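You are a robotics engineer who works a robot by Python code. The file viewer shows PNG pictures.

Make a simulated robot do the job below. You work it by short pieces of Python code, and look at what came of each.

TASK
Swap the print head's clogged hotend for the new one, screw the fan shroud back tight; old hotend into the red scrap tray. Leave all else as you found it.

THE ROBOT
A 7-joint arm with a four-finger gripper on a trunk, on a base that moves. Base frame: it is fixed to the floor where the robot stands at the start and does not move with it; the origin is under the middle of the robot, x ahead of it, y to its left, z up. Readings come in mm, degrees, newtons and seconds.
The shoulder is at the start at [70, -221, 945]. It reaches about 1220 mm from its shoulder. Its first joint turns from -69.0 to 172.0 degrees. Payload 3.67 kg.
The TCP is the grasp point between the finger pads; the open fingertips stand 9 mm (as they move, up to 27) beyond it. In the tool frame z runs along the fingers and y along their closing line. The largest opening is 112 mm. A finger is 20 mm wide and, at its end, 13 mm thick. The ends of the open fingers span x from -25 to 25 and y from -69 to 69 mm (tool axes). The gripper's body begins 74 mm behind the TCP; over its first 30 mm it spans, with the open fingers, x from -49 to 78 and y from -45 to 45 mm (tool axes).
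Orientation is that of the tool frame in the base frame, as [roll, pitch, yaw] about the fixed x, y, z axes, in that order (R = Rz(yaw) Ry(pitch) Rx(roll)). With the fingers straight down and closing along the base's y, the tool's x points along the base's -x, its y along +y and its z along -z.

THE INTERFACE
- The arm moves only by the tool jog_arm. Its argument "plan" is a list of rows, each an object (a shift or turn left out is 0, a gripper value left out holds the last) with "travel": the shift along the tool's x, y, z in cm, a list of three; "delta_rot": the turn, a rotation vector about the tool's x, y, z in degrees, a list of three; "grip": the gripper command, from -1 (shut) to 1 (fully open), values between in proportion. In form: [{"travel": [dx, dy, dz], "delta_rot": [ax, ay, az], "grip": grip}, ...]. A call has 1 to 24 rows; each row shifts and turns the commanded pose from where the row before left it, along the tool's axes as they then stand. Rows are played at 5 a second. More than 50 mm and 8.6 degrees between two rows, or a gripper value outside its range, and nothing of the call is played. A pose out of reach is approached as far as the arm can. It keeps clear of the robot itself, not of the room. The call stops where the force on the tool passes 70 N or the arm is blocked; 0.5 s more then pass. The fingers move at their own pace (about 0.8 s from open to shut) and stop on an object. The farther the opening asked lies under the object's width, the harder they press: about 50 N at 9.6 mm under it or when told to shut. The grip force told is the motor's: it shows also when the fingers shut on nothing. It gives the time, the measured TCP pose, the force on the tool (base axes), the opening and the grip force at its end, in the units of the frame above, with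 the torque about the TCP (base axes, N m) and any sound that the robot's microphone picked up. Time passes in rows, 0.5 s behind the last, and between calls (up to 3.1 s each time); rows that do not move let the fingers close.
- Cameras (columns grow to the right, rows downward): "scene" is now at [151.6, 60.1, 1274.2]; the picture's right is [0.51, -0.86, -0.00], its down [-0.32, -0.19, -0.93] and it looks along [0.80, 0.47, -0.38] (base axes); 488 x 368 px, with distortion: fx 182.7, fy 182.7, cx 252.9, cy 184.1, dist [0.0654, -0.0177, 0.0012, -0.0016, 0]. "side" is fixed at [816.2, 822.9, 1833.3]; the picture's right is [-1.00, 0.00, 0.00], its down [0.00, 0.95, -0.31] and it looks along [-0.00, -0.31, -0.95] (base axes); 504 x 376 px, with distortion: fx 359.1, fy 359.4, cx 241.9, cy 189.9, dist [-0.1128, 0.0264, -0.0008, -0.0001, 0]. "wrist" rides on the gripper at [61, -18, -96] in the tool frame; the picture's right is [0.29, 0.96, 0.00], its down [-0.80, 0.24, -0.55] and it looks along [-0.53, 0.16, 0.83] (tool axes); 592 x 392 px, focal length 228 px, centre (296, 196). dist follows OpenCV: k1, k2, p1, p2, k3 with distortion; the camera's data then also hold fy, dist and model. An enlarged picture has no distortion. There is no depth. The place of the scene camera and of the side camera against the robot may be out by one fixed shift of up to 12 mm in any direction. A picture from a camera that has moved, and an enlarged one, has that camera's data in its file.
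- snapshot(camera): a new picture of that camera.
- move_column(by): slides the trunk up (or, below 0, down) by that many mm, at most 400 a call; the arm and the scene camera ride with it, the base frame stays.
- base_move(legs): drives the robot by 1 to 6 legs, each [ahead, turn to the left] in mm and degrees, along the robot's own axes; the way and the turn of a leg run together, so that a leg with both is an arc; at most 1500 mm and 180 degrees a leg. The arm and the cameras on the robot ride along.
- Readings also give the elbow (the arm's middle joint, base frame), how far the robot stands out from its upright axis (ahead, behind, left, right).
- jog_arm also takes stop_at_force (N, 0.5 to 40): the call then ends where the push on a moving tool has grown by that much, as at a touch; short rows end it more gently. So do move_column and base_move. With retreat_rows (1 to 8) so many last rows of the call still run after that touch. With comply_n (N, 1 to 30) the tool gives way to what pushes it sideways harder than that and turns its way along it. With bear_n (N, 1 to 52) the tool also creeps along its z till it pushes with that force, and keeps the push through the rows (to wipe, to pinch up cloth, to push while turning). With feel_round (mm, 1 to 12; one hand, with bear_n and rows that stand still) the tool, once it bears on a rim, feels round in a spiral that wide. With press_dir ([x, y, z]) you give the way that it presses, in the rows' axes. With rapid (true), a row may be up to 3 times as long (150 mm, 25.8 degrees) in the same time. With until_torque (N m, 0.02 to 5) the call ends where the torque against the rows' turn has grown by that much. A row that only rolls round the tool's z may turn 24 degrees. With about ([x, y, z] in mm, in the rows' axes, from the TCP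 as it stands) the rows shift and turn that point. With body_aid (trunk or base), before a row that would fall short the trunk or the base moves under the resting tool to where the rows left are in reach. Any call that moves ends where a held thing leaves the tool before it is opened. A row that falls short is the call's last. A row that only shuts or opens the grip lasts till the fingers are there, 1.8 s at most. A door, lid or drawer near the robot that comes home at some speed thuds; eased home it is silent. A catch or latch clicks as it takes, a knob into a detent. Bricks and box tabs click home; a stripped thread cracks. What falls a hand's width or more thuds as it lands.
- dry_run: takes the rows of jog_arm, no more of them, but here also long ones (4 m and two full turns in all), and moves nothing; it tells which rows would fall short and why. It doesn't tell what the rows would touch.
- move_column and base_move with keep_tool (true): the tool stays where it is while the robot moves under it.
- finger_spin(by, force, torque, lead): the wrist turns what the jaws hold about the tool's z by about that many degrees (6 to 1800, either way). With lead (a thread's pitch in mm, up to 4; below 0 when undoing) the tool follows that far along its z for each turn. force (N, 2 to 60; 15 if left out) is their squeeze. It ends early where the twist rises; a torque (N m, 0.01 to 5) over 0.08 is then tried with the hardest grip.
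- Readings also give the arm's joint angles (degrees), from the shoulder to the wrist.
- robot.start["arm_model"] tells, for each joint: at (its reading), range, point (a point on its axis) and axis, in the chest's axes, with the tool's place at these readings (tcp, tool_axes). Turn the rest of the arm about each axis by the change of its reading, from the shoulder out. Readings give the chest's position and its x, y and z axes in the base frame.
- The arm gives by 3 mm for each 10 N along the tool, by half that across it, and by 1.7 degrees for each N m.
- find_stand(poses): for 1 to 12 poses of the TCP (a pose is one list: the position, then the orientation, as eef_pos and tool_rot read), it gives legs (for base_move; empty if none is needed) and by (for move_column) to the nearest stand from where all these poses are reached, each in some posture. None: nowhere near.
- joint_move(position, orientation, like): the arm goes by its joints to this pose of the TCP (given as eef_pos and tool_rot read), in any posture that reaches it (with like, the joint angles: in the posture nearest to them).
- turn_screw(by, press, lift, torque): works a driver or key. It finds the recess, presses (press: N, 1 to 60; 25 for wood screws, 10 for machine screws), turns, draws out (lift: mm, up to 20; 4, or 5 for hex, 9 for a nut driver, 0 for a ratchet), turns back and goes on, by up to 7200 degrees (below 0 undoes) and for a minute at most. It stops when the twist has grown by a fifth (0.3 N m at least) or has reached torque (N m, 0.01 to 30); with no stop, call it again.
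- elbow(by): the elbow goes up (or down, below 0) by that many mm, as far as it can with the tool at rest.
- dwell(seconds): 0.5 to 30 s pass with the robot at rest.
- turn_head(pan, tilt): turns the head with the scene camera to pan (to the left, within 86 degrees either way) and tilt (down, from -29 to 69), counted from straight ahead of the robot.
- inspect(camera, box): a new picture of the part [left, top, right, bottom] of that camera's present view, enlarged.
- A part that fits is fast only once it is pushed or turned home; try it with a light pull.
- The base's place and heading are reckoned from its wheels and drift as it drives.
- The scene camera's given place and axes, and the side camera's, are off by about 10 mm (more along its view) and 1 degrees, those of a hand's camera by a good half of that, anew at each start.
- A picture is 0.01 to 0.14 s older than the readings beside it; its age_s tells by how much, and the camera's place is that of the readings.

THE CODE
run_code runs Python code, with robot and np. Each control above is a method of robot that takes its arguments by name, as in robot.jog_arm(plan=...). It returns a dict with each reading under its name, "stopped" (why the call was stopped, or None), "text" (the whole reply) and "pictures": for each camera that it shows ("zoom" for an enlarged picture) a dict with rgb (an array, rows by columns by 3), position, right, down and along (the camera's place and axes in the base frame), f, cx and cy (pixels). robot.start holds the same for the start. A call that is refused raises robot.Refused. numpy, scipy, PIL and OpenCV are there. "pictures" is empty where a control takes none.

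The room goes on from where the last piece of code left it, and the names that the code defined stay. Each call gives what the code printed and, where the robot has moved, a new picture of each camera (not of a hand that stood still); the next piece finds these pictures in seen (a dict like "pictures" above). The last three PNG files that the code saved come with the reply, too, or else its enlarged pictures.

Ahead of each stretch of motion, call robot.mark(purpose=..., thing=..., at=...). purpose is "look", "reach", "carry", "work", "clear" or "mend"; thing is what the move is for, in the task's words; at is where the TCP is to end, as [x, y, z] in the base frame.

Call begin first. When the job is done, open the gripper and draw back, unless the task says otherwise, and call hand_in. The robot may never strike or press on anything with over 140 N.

Request:
begin()

```text
The code runs in /workdir/runs/start0.
t: 0.0
eef_pos: [377.7, 384.5, 1130.1]
tool_rot: [-180.0, -0.1, -180.0]
force: [-0.5, 0.2, -0.2]
torque: [0.01, -0.02, 0.01]
opening: 111.8
gripper_force: 0.0
joint angles: [124.8, -12.6, 108.0, 84.2, 123.4, 101.0, -74.3]
elbow: [472.9, -76.7, 1241.1]
trunk travel left (down, up): [-393.0, 447.0]
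robot x, y, heading: [-3.1, 3.0, 0.1]
stands out: [566.0, 280.0, 462.0, 301.0]
chest position: [1.1, 0.4, 944.8]
chest axes: [[1.0, 0.0, -0.0002], [0.0, 1.0, 0.0], [0.0002, 0.0, 1.0]]
head pan, tilt: [30.7, 22.1]
at 0 s; pictures: scene, wrist, side
```

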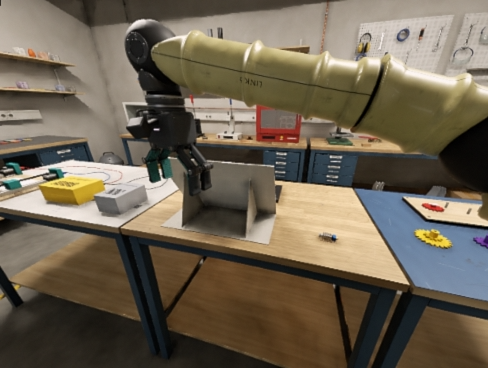

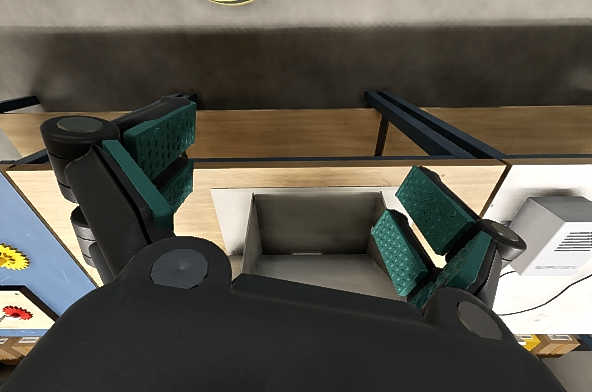

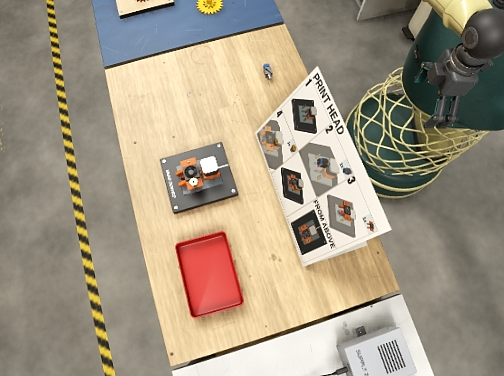

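```python
from PIL import Image
import json
def save(p,name,scale=1):
    im=Image.fromarray(p['rgb'].astype(np.uint8))
    if scale!=1: im=im.resize((int(im.width*scale),int(im.height*scale)),Image.LANCZOS)
    im.save(name)
print({k:v for k,v in robot.start.items() if k not in('pictures','text')})
for k,p in robot.start['pictures'].items():
    print(k,{a:b for a,b in p.items() if a!='rgb'})
r=robot.inspect(camera='side',box=[245,55,395,275]); p=r['pictures']['zoom']; print(p['rgb'].shape,{a:b for a,b in p.items() if a!='rgb'}); save(p,'a.png',2)
r=robot.inspect(camera='side',box=[155,135,245,215]); p=r['pictures']['zoom']; save(p,'b.png',2)
r=robot.inspect(camera='side',box=[240,50,296,92]); p=r['pictures']['zoom']; save(p,'c.png',1.5)
```

```text
{'stopped': None, 't': 0.0, 'eef_pos': [377.7, 384.5, 1130.1], 'tool_rot': [-180.0, -0.1, -180.0], 'force': [-0.5, 0.2, -0.2], 'torque': [0.01, -0.02, 0.01], 'opening': 111.8, 'gripper_force': 0.0, 'joint angles': [124.8, -12.6, 108.0, 84.2, 123.4, 101.0, -74.3], 'elbow': [472.9, -76.7, 1241.1], 'trunk travel left (down, up)': [-393.0, 447.0], 'robot x, y, heading': [-3.1, 3.0, 0.1], 'stands out': [566.0, 280.0, 462.0, 301.0], 'chest position': [1.1, 0.4, 944.8], 'chest axes': [[1.0, 0.0, -0.0002], [0.0, 1.0, 0.0], [0.0002, 0.0, 1.0]], 'head pan, tilt': [30.7, 22.1], 'arm_model': {'at': [124.84, -12.57, 108.04, 84.24, 123.42, 101.01, -74.3], 'range': [[-66.0, 170.0], [-23.0, 147.0], [-147.0, 147.0], [2.0, 144.0], [-164.0, 164.0], [-115.0, 115.0], [-172.0, 172.0]], 'point': [[69.9, -136.2, 0.1], [69.9, -221.5, 0.1], [194.8, -187.5, 87.1], [473.7, -74.4, 295.1], [463.4, 75.3, 344.2], [377.1, 383.8, 406.6], [377.1, 383.8, 351.6]], 'axis': [[0.0, -1.0, 0.0], [0.5714, 0.0, -0.8206], [0.801, 0.2176, 0.5577], [-0.488, -0.3022, 0.8188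], [-0.2647, 0.9452, 0.1912], [-0.963, -0.2695, -0.0009], [0.0008, 0.0005, -1.0]], 'slides': [False, False, False, False, False, False, False], 'tcp': [377.2, 383.9, 185.1], 'tool_axes': [[-1.0, 0.0012, -0.0008], [0.0012, 1.0, 0.0005], [0.0008, 0.0005, -1.0]]}}
scene {'position': array([ 151.6,   60.1, 1274.2]), 'right': array([ 5.098e-01, -8.603e-01, -1.000e-04]), 'down': array([-0.3244, -0.1922, -0.9262]), 'along': array([ 0.7968,  0.4722, -0.3771]), 'f': 182.7, 'cx': 252.9, 'cy': 184.1, 'fy': 182.7, 'dist': array([ 0.0654, -0.0177,  0.0012, -0.0016,  0.    ]), 'model': 'radial', 'age_s': 0.027}
wrist {'position': array([ 318.4,  365.5, 1226.6]), 'right': array([-2.861e-01,  9.582e-01, -3.000e-04]), 'down': array([0.7969, 0.2382, 0.5551]), 'along': array([ 0.532 ,  0.1587, -0.8318]), 'f': 228.3, 'cx': 296.0, 'cy': 196.0, 'age_s': 0.029}
side {'position': array([ 816.2,  822.9, 1833.3]), 'right': array([-1.    ,  0.0046,  0.    ]), 'down': array([ 0.0044,  0.9508, -0.3097]), 'along': array([-0.0014, -0.3097, -0.9508]), 'f': 359.1, 'cx': 241.9, 'cy': 189.9, 'fy': 359.4, 'dist': array([-1.128e-01,  2.640e-02, -8.000e-04, -1.000e-04,  0.000e+00]), 'model': 'radial', 'age_s': 0.059}
(376, 504, 3) {'position': array([ 816.2,  822.9, 1833.3]), 'right': array([-1.    ,  0.0046,  0.    ]), 'down': array([ 0.0044,  0.9508, -0.3097]), 'along': array([-0.0014, -0.3097, -0.9508]), 'f': 595.2, 'cx': 117.8, 'cy': 231.3, 'age_s': 0.059}
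at 0 s; pictures: a.png, b.png, c.png
```

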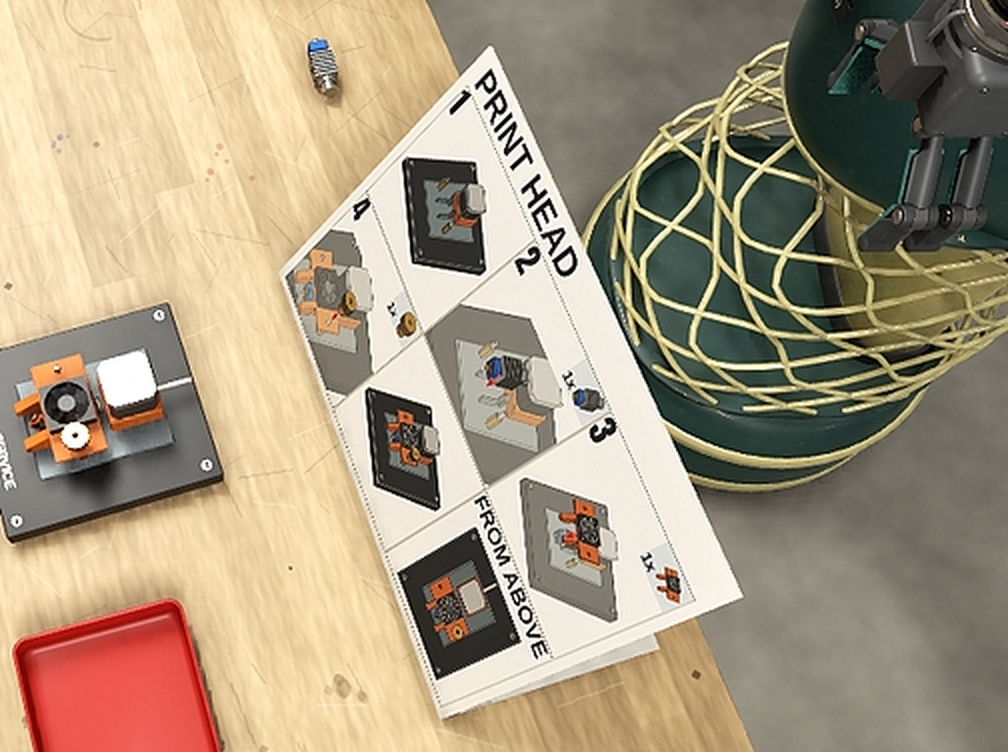

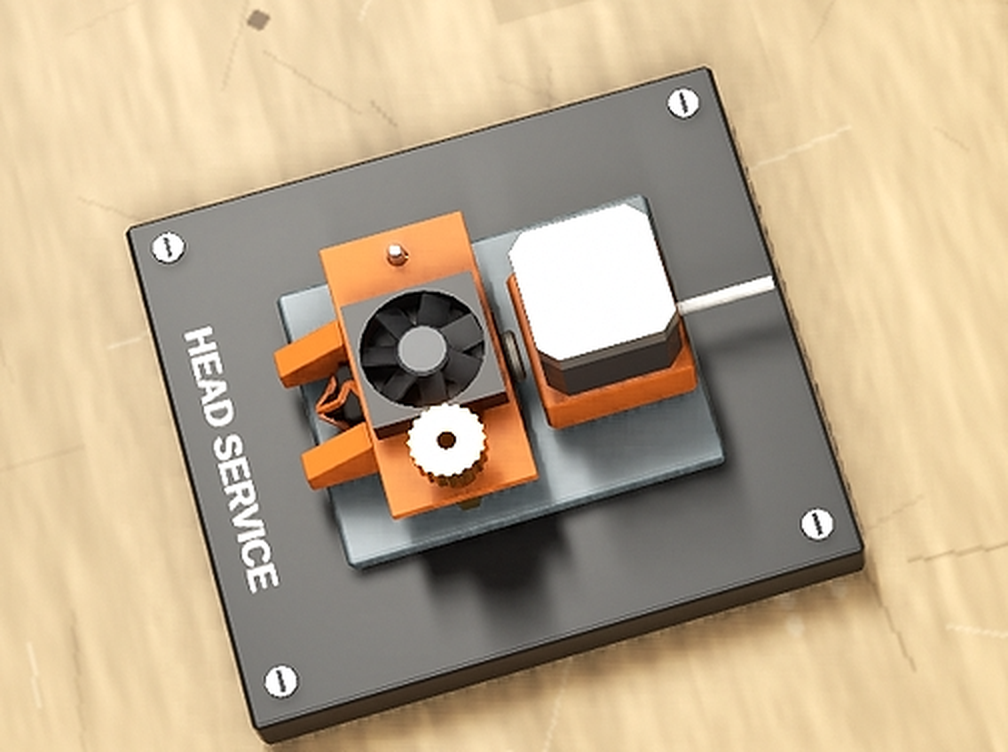

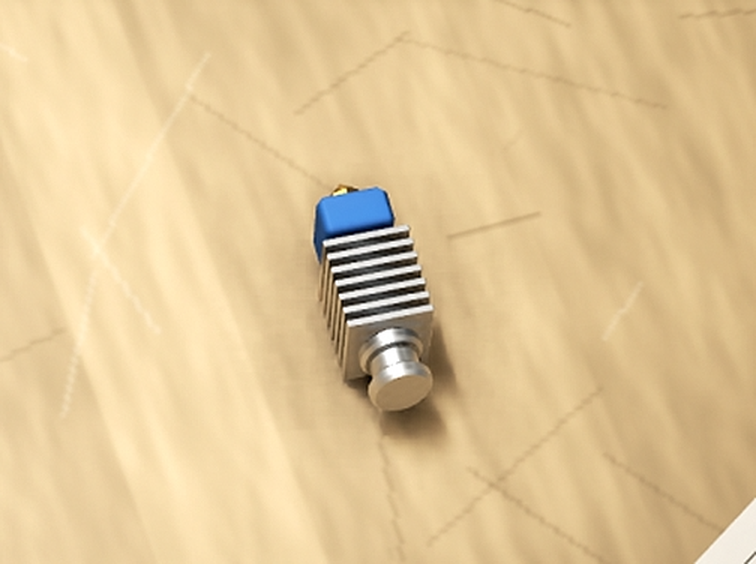

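```python
def zoom(cam,box,name,scale=2,rot=0):
    r=robot.inspect(camera=cam,box=box); p=r['pictures']['zoom']
    im=Image.fromarray(p['rgb'].astype(np.uint8))
    im=im.resize((int(im.width*scale),int(im.height*scale)),Image.LANCZOS)
    if rot: im=im.rotate(rot,expand=True)
    im.save(name); return p
z1=zoom('side',[270,88,334,140],'a.png',2,90)
z2=zoom('side',[294,138,362,200],'b.png',2,90)
z3=zoom('side',[252,110,304,172],'c.png',2,90)
```

```text
at 0 s; pictures: a.png, b.png, c.png
```

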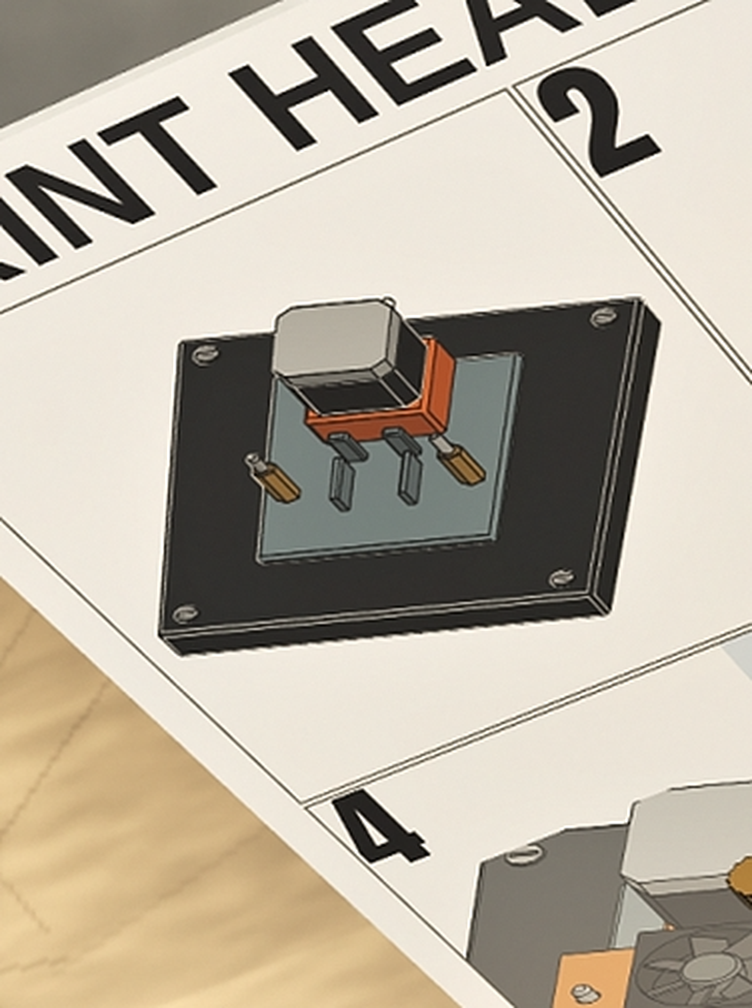

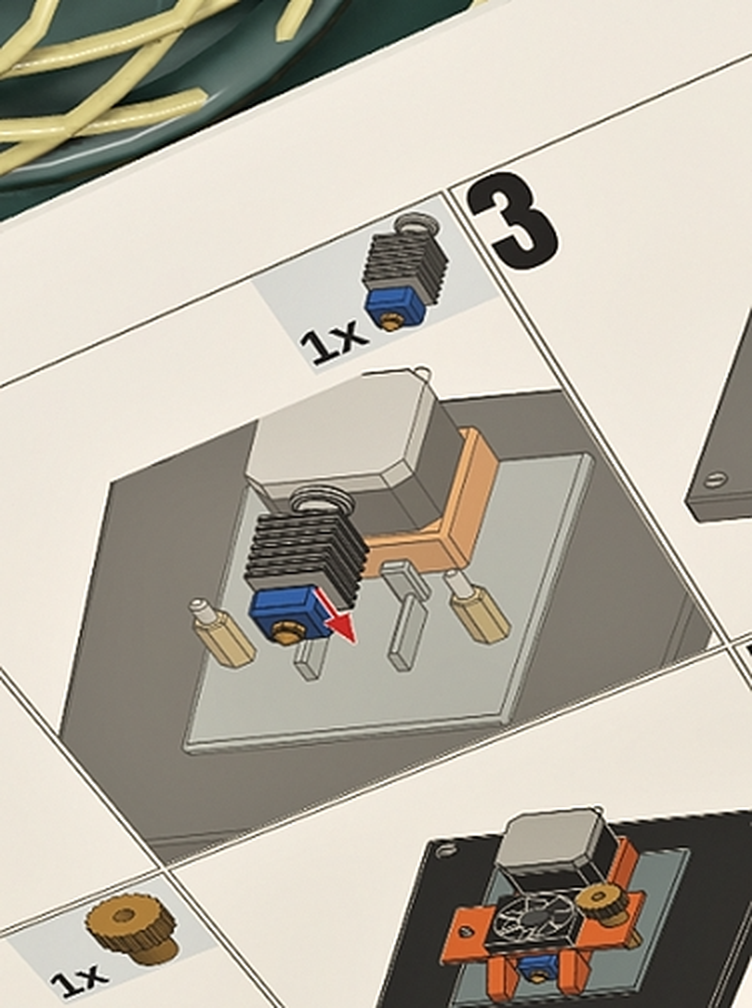

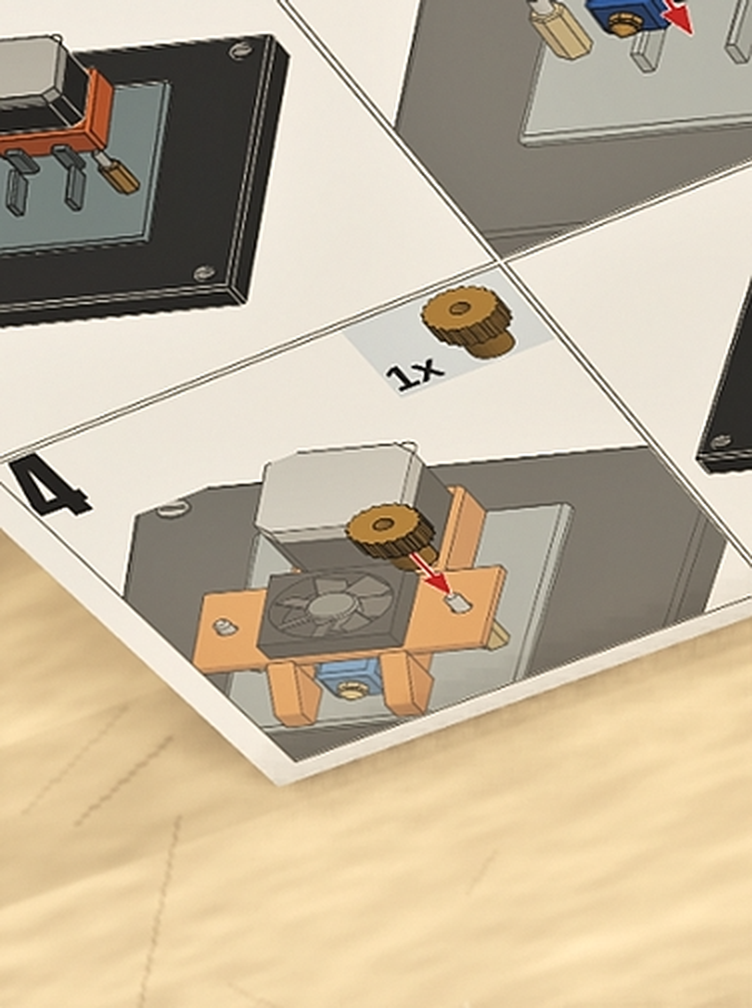

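```python
z1=zoom('side',[320,188,382,245],'a.png',2,90)
z2=zoom('side',[270,162,320,210],'b.png',2,90)
z3=zoom('side',[284,204,338,258],'c.png',2,90)
```

```text
at 0 s; pictures: a.png, b.png, c.png
```

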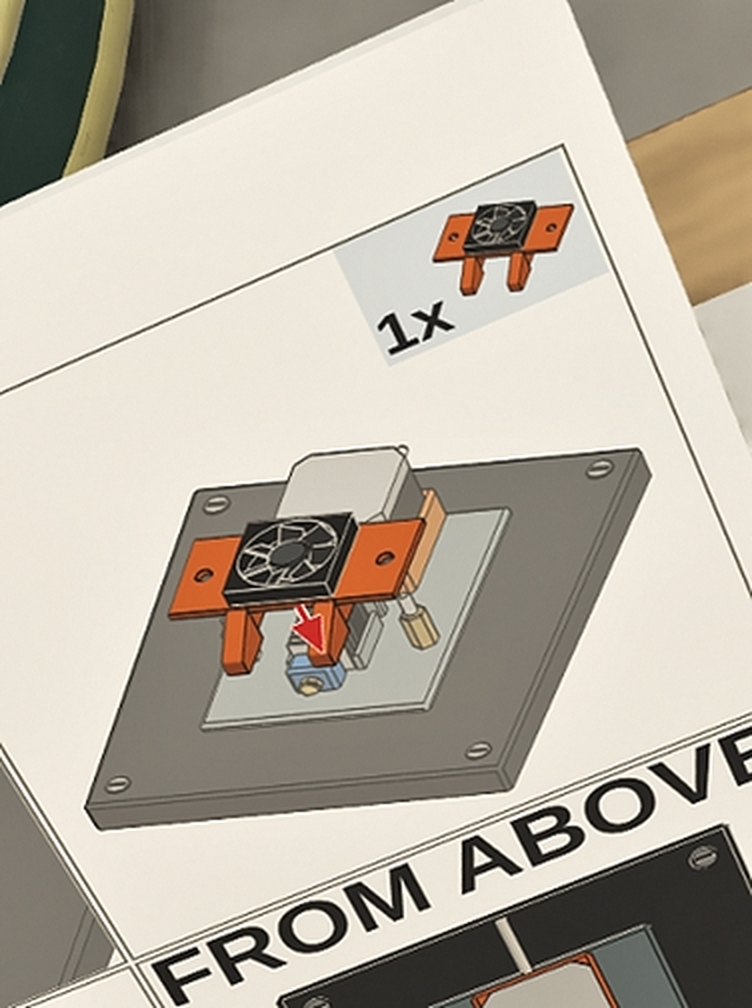

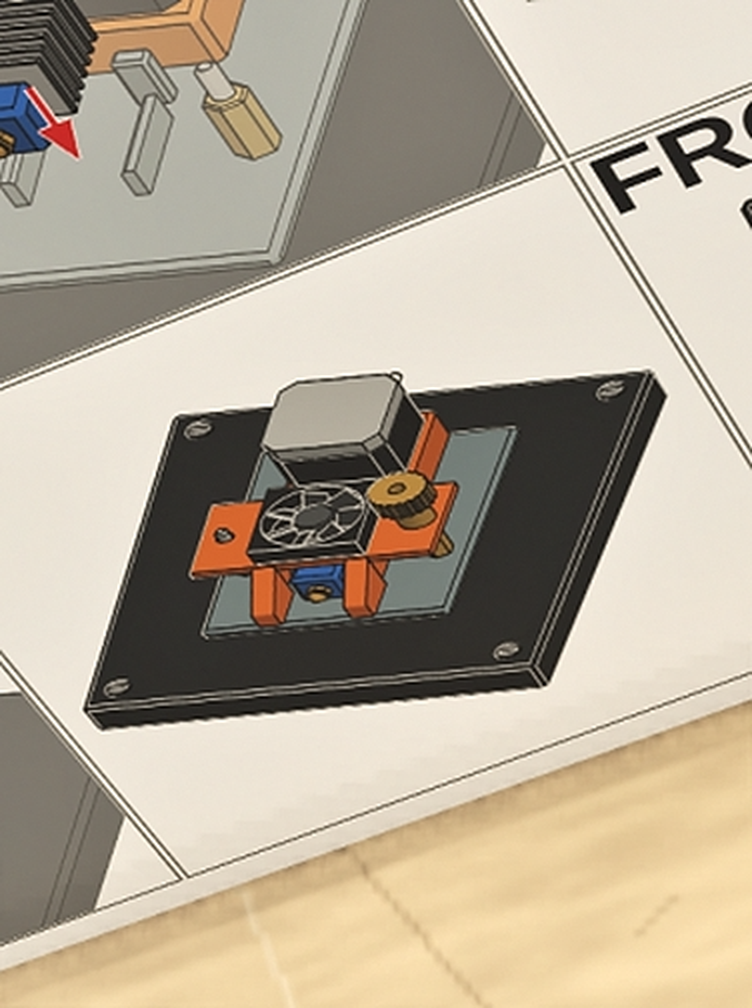

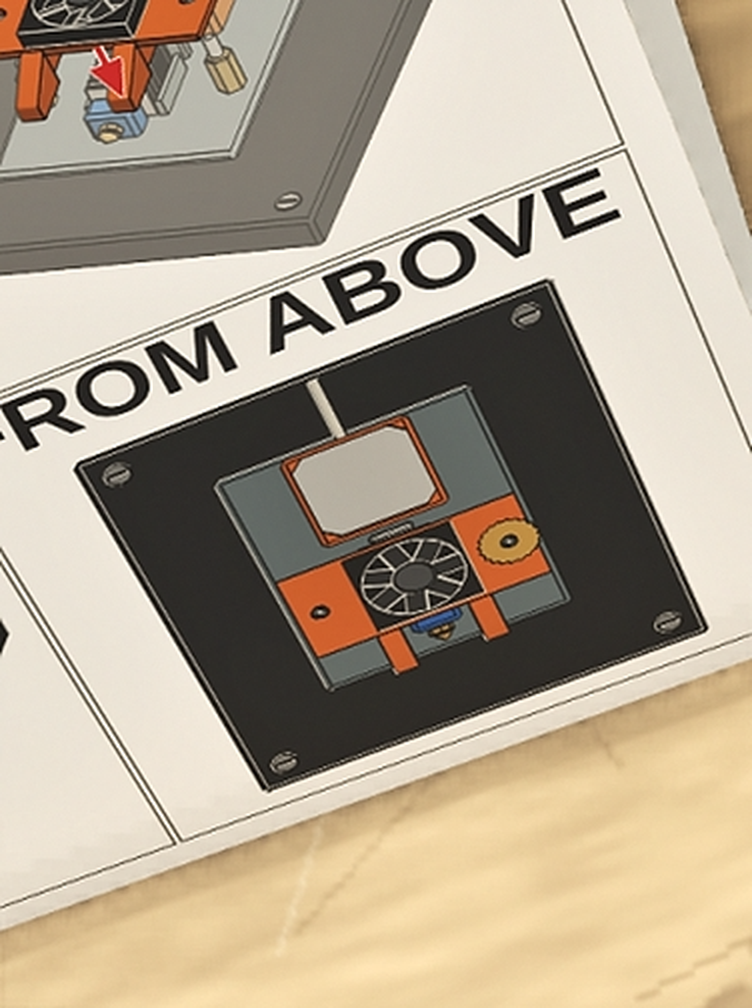

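```python
import cv2
from scipy.spatial.transform import Rotation as Rot
def ray(p,u,v):
    f=p['f']; fy=p.get('fy',f)
    if p.get('dist') is not None and np.any(p['dist']):
        K=np.array([[f,0,p['cx']],[0,fy,p['cy']],[0,0,1]])
        x,y=cv2.undistortPointsIter(np.array([[[u,v]]],float),K,np.array(p['dist']),None,None,(3,100,1e-9))[0,0]
    else: x,y=(u-p['cx'])/f,(v-p['cy'])/fy
    d=np.array(p['right'])*x+np.array(p['down'])*y+np.array(p['along'])
    return np.array(p['position'],float),d/np.linalg.norm(d)
def onz(p,u,v,z):
    o,d=ray(p,u,v); return o+d*(z-o[2])/d[2]
def proj(p,X):
    X=np.array(X,float)-p['position']
    R=np.array([p['right'],p['down'],p['along']]); c=np.linalg.solve(R.T,X)
    x,y=c[0]/c[2],c[1]/c[2]
    if p.get('dist') is not None and np.any(p['dist']):
        k1,k2,p1,p2,k3=p['dist']; r2=x*x+y*y; s=1+k1*r2+k2*r2*r2+k3*r2**3
        x,y=x*s+2*p1*x*y+p2*(r2+2*x*x), y*s+p1*(r2+2*y*y)+2*p2*x*y
    return np.array([p['f']*x+p['cx'],p.get('fy',p['f'])*y+p['cy']])
def tri(rays):
    A=np.zeros((3,3));b=np.zeros(3)
    for o,d in rays:
        M=np.eye(3)-np.outer(d,d);A+=M;b+=M@o
    X=np.linalg.solve(A,b)
    return X,[round(float(np.linalg.norm(np.cross(X-o,d))),2) for o,d in rays]
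np.set_printoptions(precision=2,suppress=True)
S0=robot.start['pictures']
save(S0['scene'],'a.png',2); save(S0['side'],'b.png',2)
zs=zoom('scene',[300,215,356,257],'c.png',2)
```

```text
at 0 s; pictures: a.png, b.png, c.png
```

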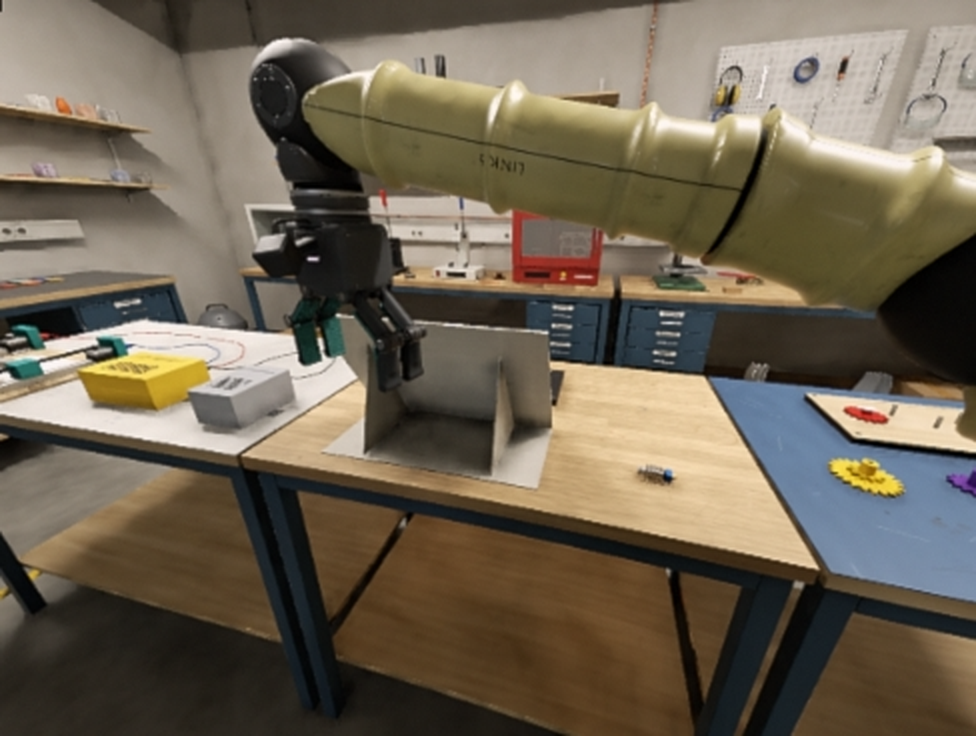

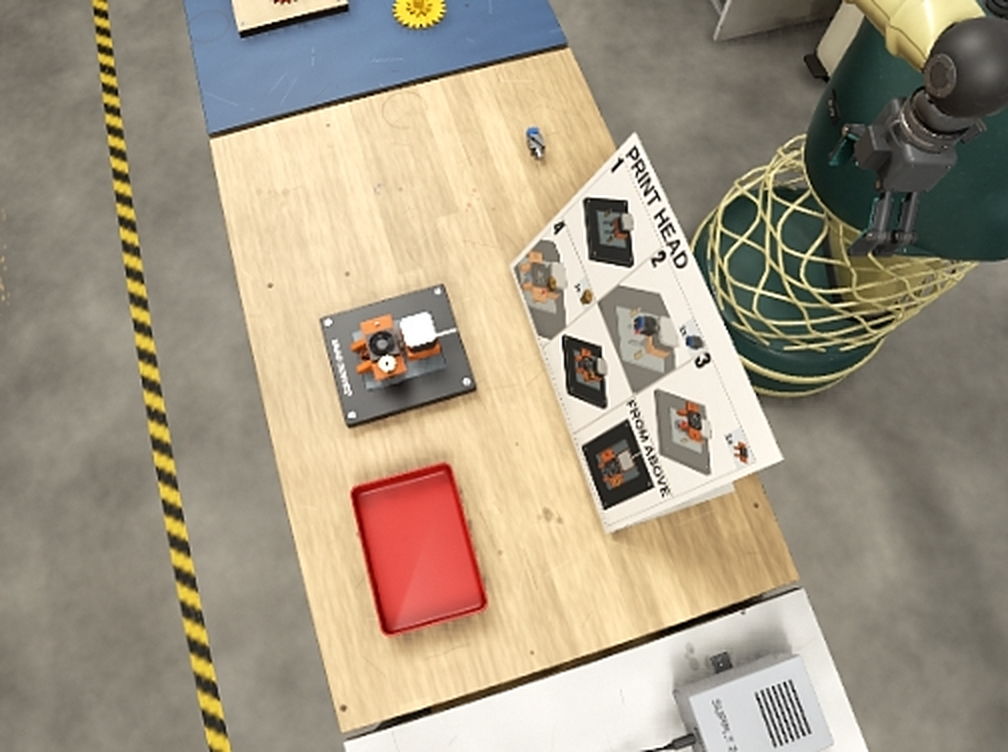

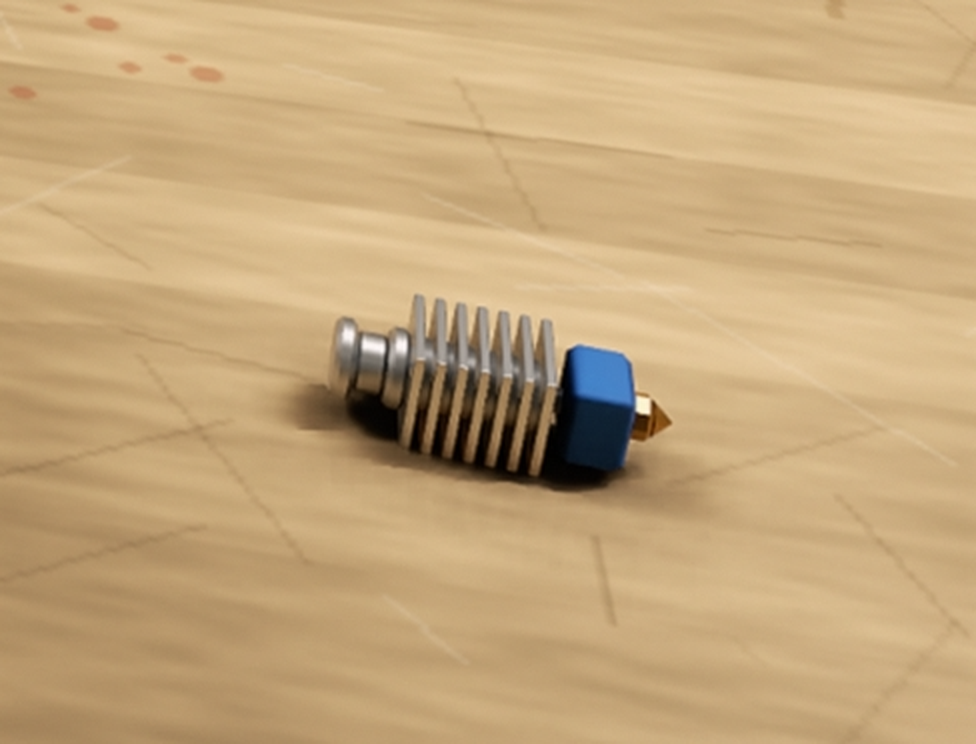

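```python
sc,sd=S0['scene'],S0['side']
def T(a,b): return tri([ray(sc,a[0]/2,a[1]/2),ray(sd,b[0]/2,b[1]/2)])
for n,a,b in [('near right',(819,571),(568,47)),('near left',(241,456),(799,582)),('far right',(707,377),(210,139)),('hotend',(656,474),(535,143)),('card top r',(549,332),(635,132)),('card top l',(339,316),(783,459)),('card bot r',(552,428),(511,265))]:
    print(n,T(a,b))
```

```text
near right (array([ 664.4 , -106.19,  849.02]), [1.49, 1.49])
near left (array([401.06, 789.5 , 860.55]), [8.69, 8.69])
far right (array([1275.18,   67.02,  847.75]), [8.07, 8.07])
hotend (array([731.12, 105.06, 864.83]), [1.83, 1.83])
card top r (array([ 632.71,  273.87, 1117.9 ]), [3.09, 3.09])
card top l (array([ 532.5 ,  661.06, 1118.3 ]), [29.62, 29.62])
card bot r (array([775.55, 321.27, 862.99]), [4.72, 4.72])
at 0 s; pictures: none, as the robot has not moved
```

```python
ZT=852
for n,b,z in [('near right',(568,47),ZT),('near left',(799,582),ZT),('far right',(210,139),ZT),('far left',(341,732),ZT),('card top r',(635,132),1118),('card top l',(783,459),1118),('card bot r',(511,265),ZT+3),('card bot l',(609,533),ZT+3),
  ('tray1',(351,487),ZT+20),('tray2',(451,461),ZT+20),('tray3',(488,607),ZT+20),('tray4',(384,636),ZT+20),('hotend',(535,143),ZT+11)]:
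    print(n,onz(sd,b[0]/2,b[1]/2,z))
zh=zoom('side',[155,135,245,215],'a.png',2)
for n,b,z in [('base1',(127,229),ZT+14),('base2',(709,67),ZT+14),('base3',(864,551),ZT+14),('base4',(260,728),ZT+14),('nut',(447,440),ZT+70),('fan',(422,350),ZT+55),('pin',(396,252),ZT+48),('motor',(592,282),ZT+70)]:
    print(n,onz(zh,b[0]/2,b[1]/2,z))
zh2=zoom('side',[174,152,226,194],'b.png',2)
print(robot.start['text'])
```

```text
near right [ 665.15 -105.34  852.  ]
near left [389.02 793.32 852.  ]
far right [1268.8    80.01  852.  ]
far left [998.9  974.32 852.  ]
card top r [ 631.63  277.34 1118.  ]
card top l [ 506.69  677.35 1118.  ]
card bot r [772.69 321.61 855.  ]
card bot l [646.62 722.55 855.  ]
tray1 [994.89 661.18 872.  ]
tray2 [859.93 625.65 872.  ]
tray3 [810.78 817.88 872.  ]
tray4 [944.19 854.13 872.  ]
hotend [730.28 105.78 863.  ]
base1 [1055.17  412.22  866.  ]
base2 [874.19 357.43 866.  ]
base3 [825.23 518.66 866.  ]
base4 [1004.92  573.    866.  ]
nut [944.78 502.2  922.  ]
fan [955.32 468.71 907.  ]
pin [965.43 434.51 900.  ]
motor [904.17 453.41 922.  ]
t: 0.0
eef_pos: [377.7, 384.5, 1130.1]
tool_rot: [-180.0, -0.1, -180.0]
force: [-0.5, 0.2, -0.2]
torque: [0.01, -0.02, 0.01]
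opening: 111.8
gripper_force: 0.0
joint angles: [124.8, -12.6, 108.0, 84.2, 123.4, 101.0, -74.3]
elbow: [472.9, -76.7, 1241.1]
trunk travel left (down, up): [-393.0, 447.0]
robot x, y, heading: [-3.1, 3.0, 0.1]
stands out: [566.0, 280.0, 462.0, 301.0]
chest position: [1.1, 0.4, 944.8]
chest axes: [[1.0, 0.0, -0.0002], [0.0, 1.0, 0.0], [0.0002, 0.0, 1.0]]
head pan, tilt: [30.7, 22.1]
at 0 s; pictures: a.png, b.png
```

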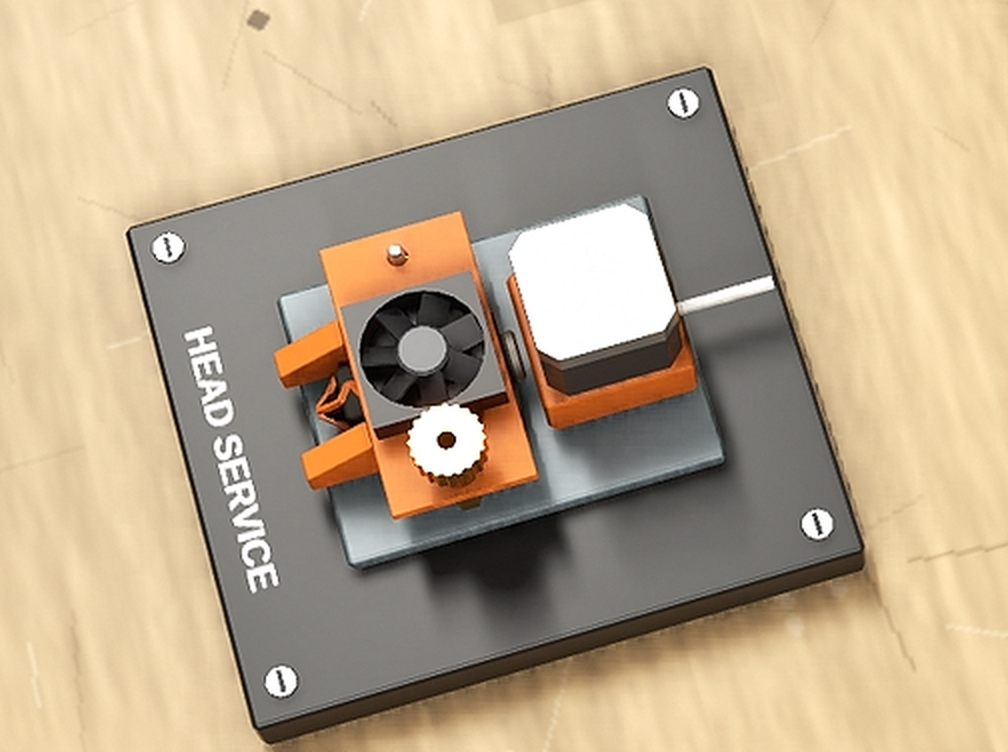

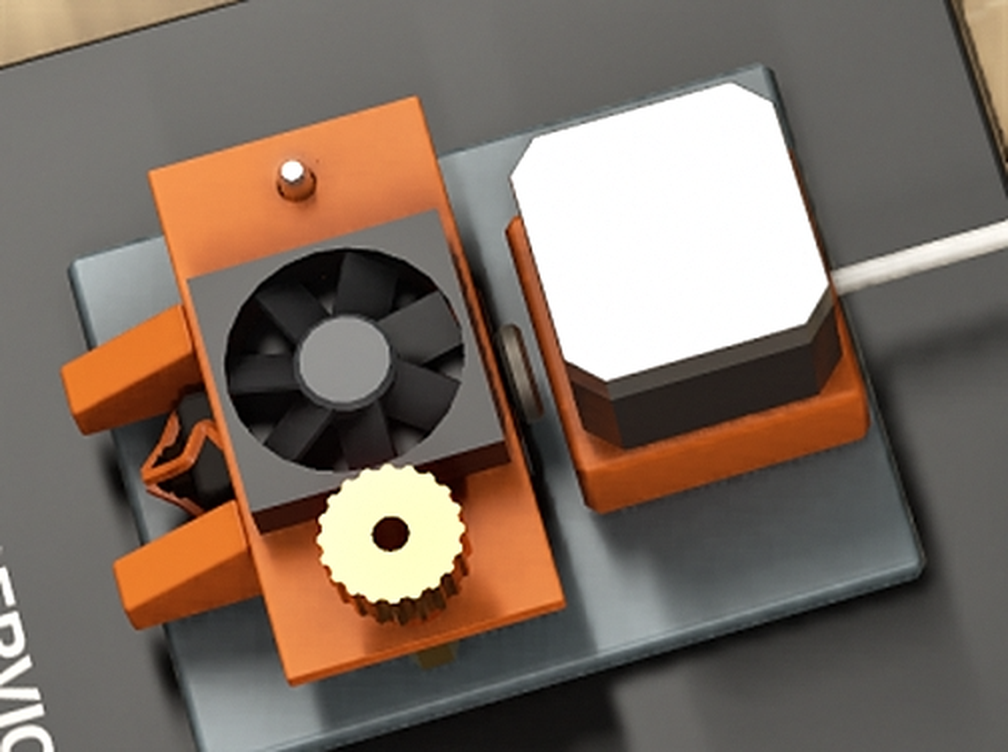

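```python
TH=np.radians(17.0); e1=np.array([np.cos(TH),np.sin(TH),0]); e2=np.array([-np.sin(TH),np.cos(TH),0]); ez=np.array([0,0,1.])
def Rdown(yaw): return Rot.from_euler('xyz',[180,0,yaw],degrees=True).as_matrix()
print(Rdown(17))
poses=[[955,469,900,180,0,17],[945,502,1050,180,0,17],[905,720,900,180,0,17],[730,106,880,180,0,-80],[950,300,880,180,0,17]]
r=robot.find_stand(poses=poses); print(r['text'])
zoom('scene',[120,125,225,205],'a.png',2)
save(S0['wrist'],'b.png',2)
zoom('side',[400,40,504,140],'c.png',2)
```

```text
[[ 0.96  0.29  0.  ]
 [ 0.29 -0.96 -0.  ]
 [ 0.    0.   -1.  ]]
legs: [[0.0, 63.4], [503.1, 0.0], [0.0, -63.4]]
by: 0.0
at 0 s; pictures: scene, wrist, side, a.png, b.png, c.png
```

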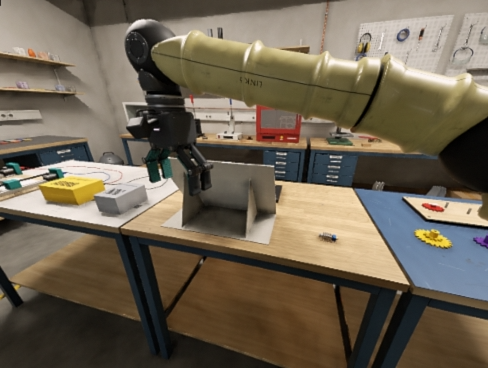

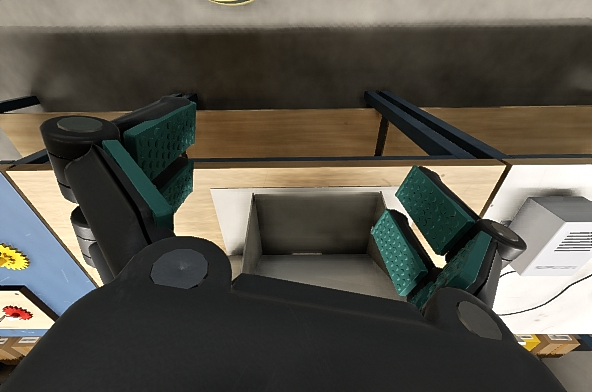

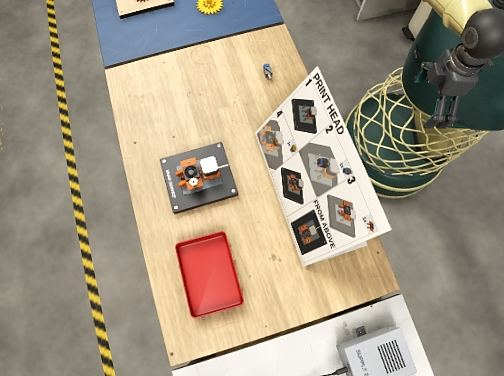

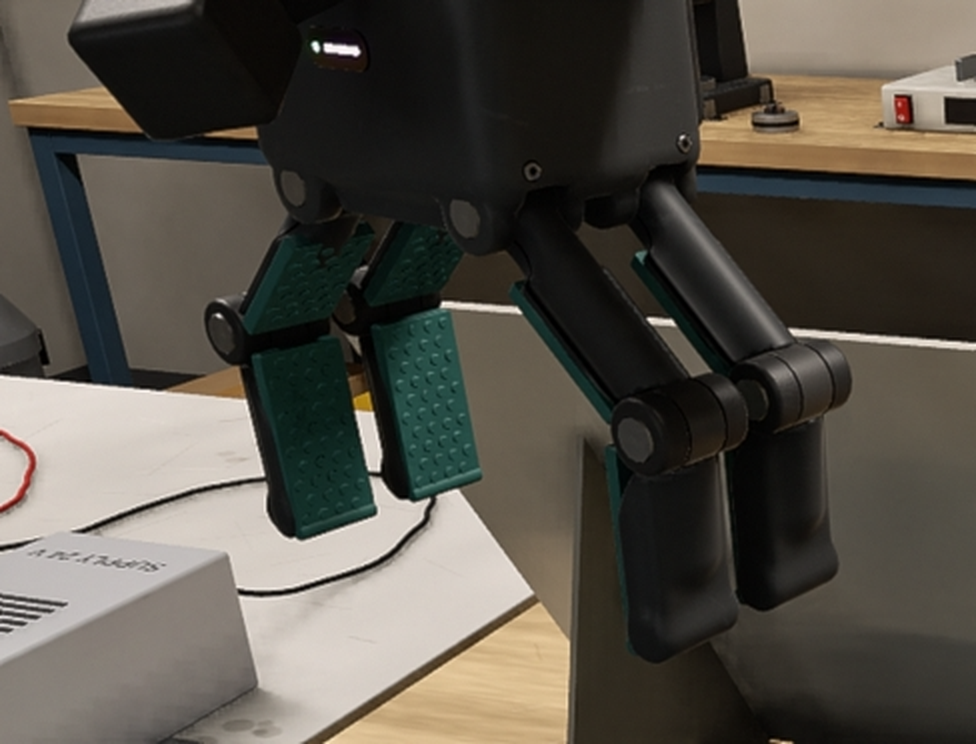

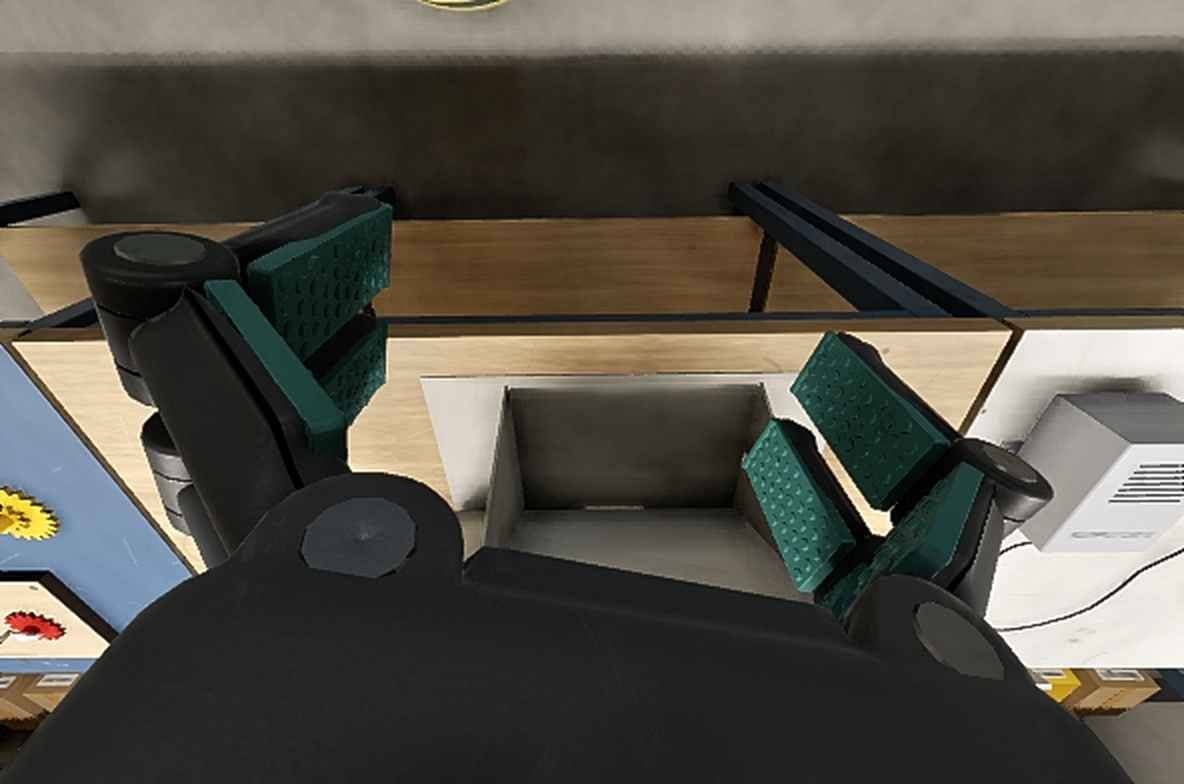

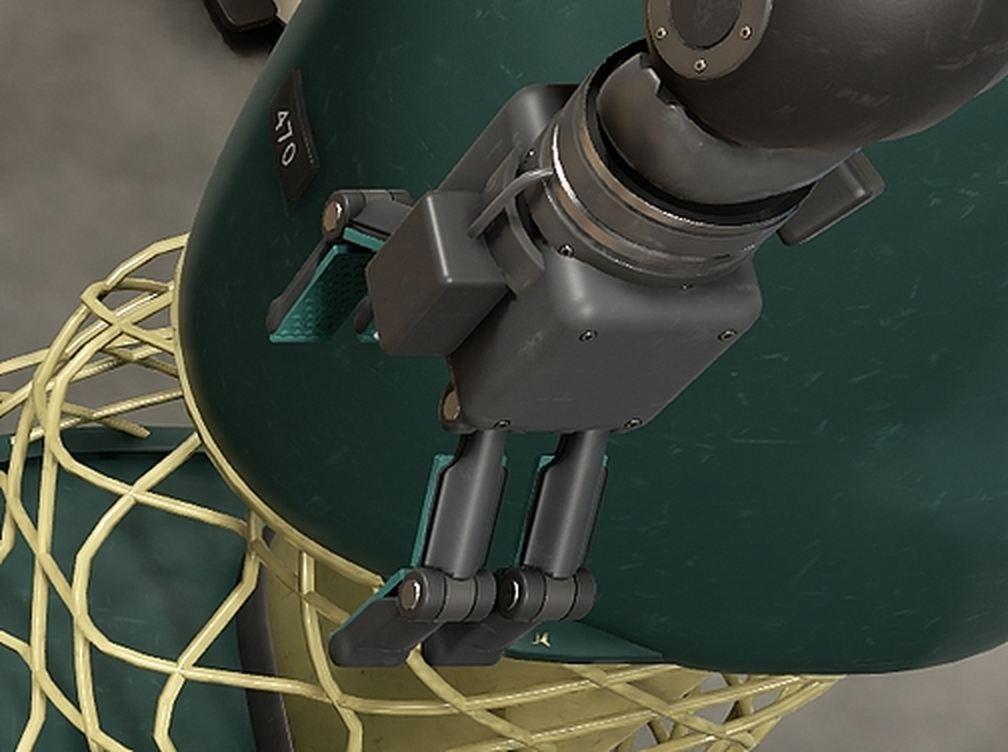

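```python
LOG=[]
def pose(r): return np.array(r['eef_pos'],float), Rot.from_euler('xyz',r['tool_rot'],degrees=True).as_matrix()
def intool(p,r):
    t,R=pose(r); q=dict(p); q['position']=R.T@(p['position']-t)
    for k in('right','down','along'): q[k]=R.T@p[k]
    return q
W0=intool(S0['wrist'],robot.start); print({k:v for k,v in W0.items() if k!='rgb'})
fL=zoom('wrist',[110,90,280,205],'a.png',2)
fR=zoom('wrist',[345,155,475,245],'b.png',2)
for nm,p,s in(('L',fL,-1),('R',fR,1)):
    q=intool(p,robot.start)
    print(nm,[ (x,2*proj(q,[x,56*s,9])) for x in(25,5,-5,-25)])
```

```text
{'position': array([ 59.47, -19.  , -96.4 ]), 'right': array([0.29, 0.96, 0.  ]), 'down': array([-0.8 ,  0.24, -0.56]), 'along': array([-0.53,  0.16,  0.83]), 'f': 228.3, 'cx': 296.0, 'cy': 196.0, 'age_s': 0.029}
L [(25, array([577.09, 100.04])), (5, array([564.41, 383.74])), (-5, array([558.94, 506.04])), (-25, array([549.39, 719.75]))]
R [(25, array([646.65, 131.7 ])), (5, array([471.09, 396.8 ])), (-5, array([393.8, 513.5])), (-25, array([256.34, 721.05]))]
at 0 s; pictures: a.png, b.png
```

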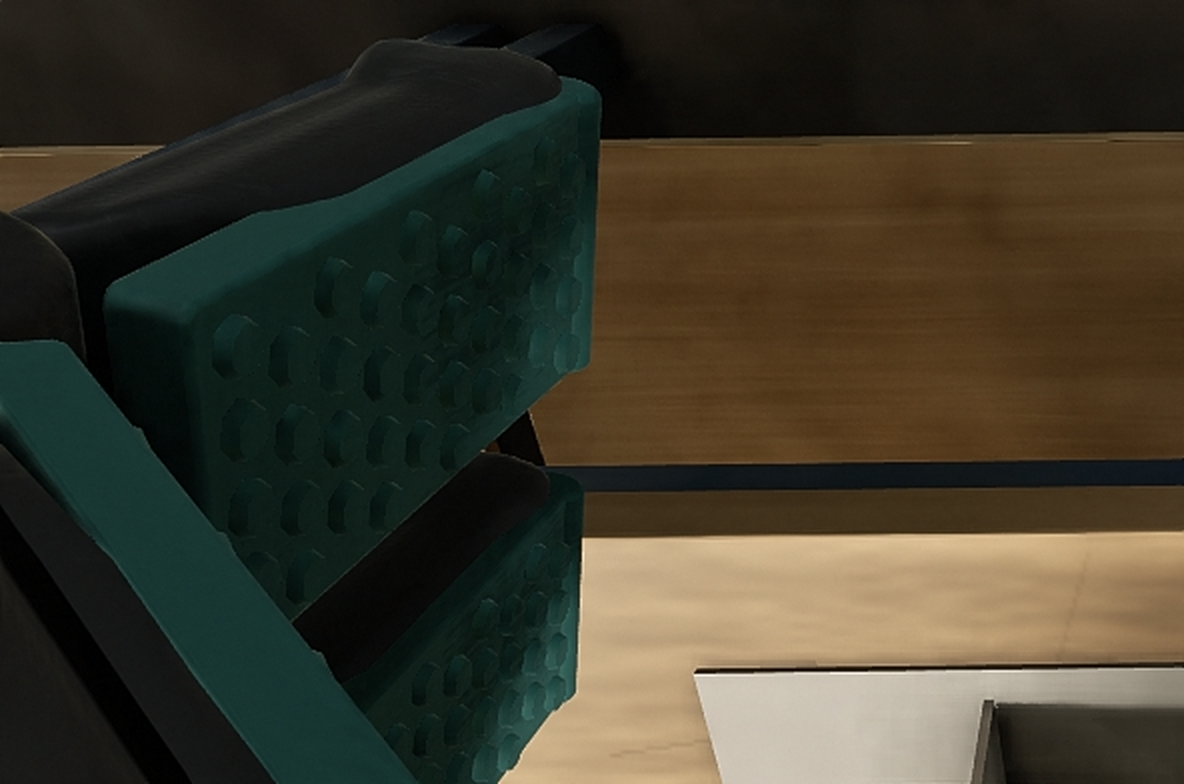

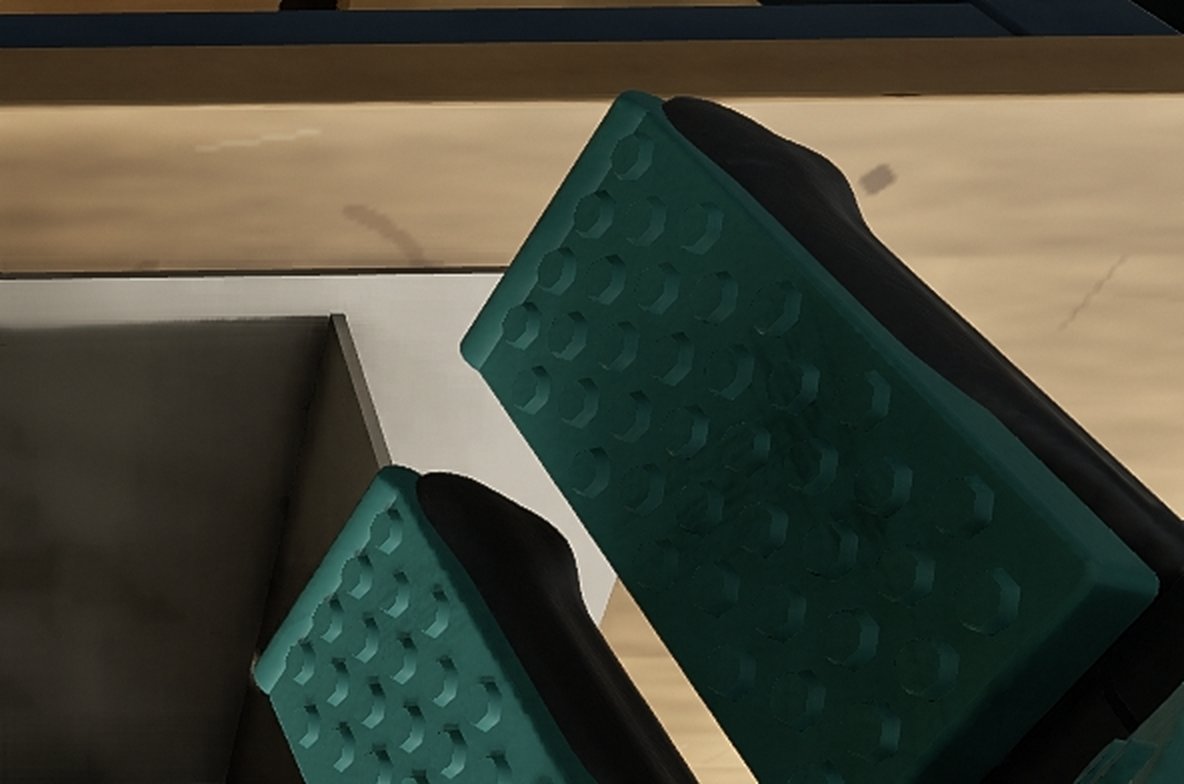

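```python
def show(r):
    print({k:r.get(k) for k in('stopped','t','eef_pos','tool_rot','force','torque','opening','gripper_force','joint angles','elbow','chest position')})
    extra=[l for l in r['text'].split('\n') if not any(l.startswith(k) for k in('t:','eef_pos','tool_rot','force:','torque:','opening','gripper_force','joint angles','elbow','trunk travel','robot x','stands out','chest','head pan'))]
    if extra: print(extra)
robot.mark(purpose='reach',thing='thumb nut of the fan shroud',at=[945,502,945])
r=robot.move_column(by=370); show(r)
r=robot.base_move(legs=[[230,45]]); show(r); print(r['robot x, y, heading'],r['stands out'])
r=robot.turn_head(pan=-18,tilt=48); show(r)
cur=r
```

```text
{'stopped': None, 't': 5.0, 'eef_pos': [377.9, 384.3, 1499.6], 'tool_rot': [-180.0, -0.1, -180.0], 'force': [0.3, -0.4, -0.5], 'torque': [0.0, -0.02, 0.0], 'opening': 111.8, 'gripper_force': 0.0, 'joint angles': [124.9, -12.6, 108.0, 84.2, 123.5, 100.9, -74.4], 'elbow': [477.3, -74.6, 1610.5], 'chest position': [0.7, 0.2, 1314.3]}
{'stopped': None, 't': 7.6, 'eef_pos': [192.2, 620.4, 1501.2], 'tool_rot': [-180.0, 0.0, -134.2], 'force': [-0.4, -1.0, 0.3], 'torque': [0.02, 0.01, 0.01], 'opening': 111.8, 'gripper_force': 0.1, 'joint angles': [124.9, -12.5, 108.0, 84.2, 123.5, 101.0, -74.3], 'elbow': [589.0, 371.3, 1608.3], 'chest position': [206.9, 83.6, 1315.1]}
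[210.0, 86.8, 46.0] [565.0, 280.0, 461.0, 302.0]
{'stopped': None, 't': 9.2, 'eef_pos': [193.6, 623.2, 1499.5], 'tool_rot': [-180.0, -0.1, -134.2], 'force': [0.4, 0.5, -0.2], 'torque': [0.03, 0.02, 0.01], 'opening': 111.8, 'gripper_force': 0.1, 'joint angles': [124.9, -12.6, 108.0, 84.2, 123.5, 101.0, -74.3], 'elbow': [589.0, 371.3, 1608.3], 'chest position': [205.7, 85.2, 1315.2]}
at 9 s; pictures: scene, wrist, side
```

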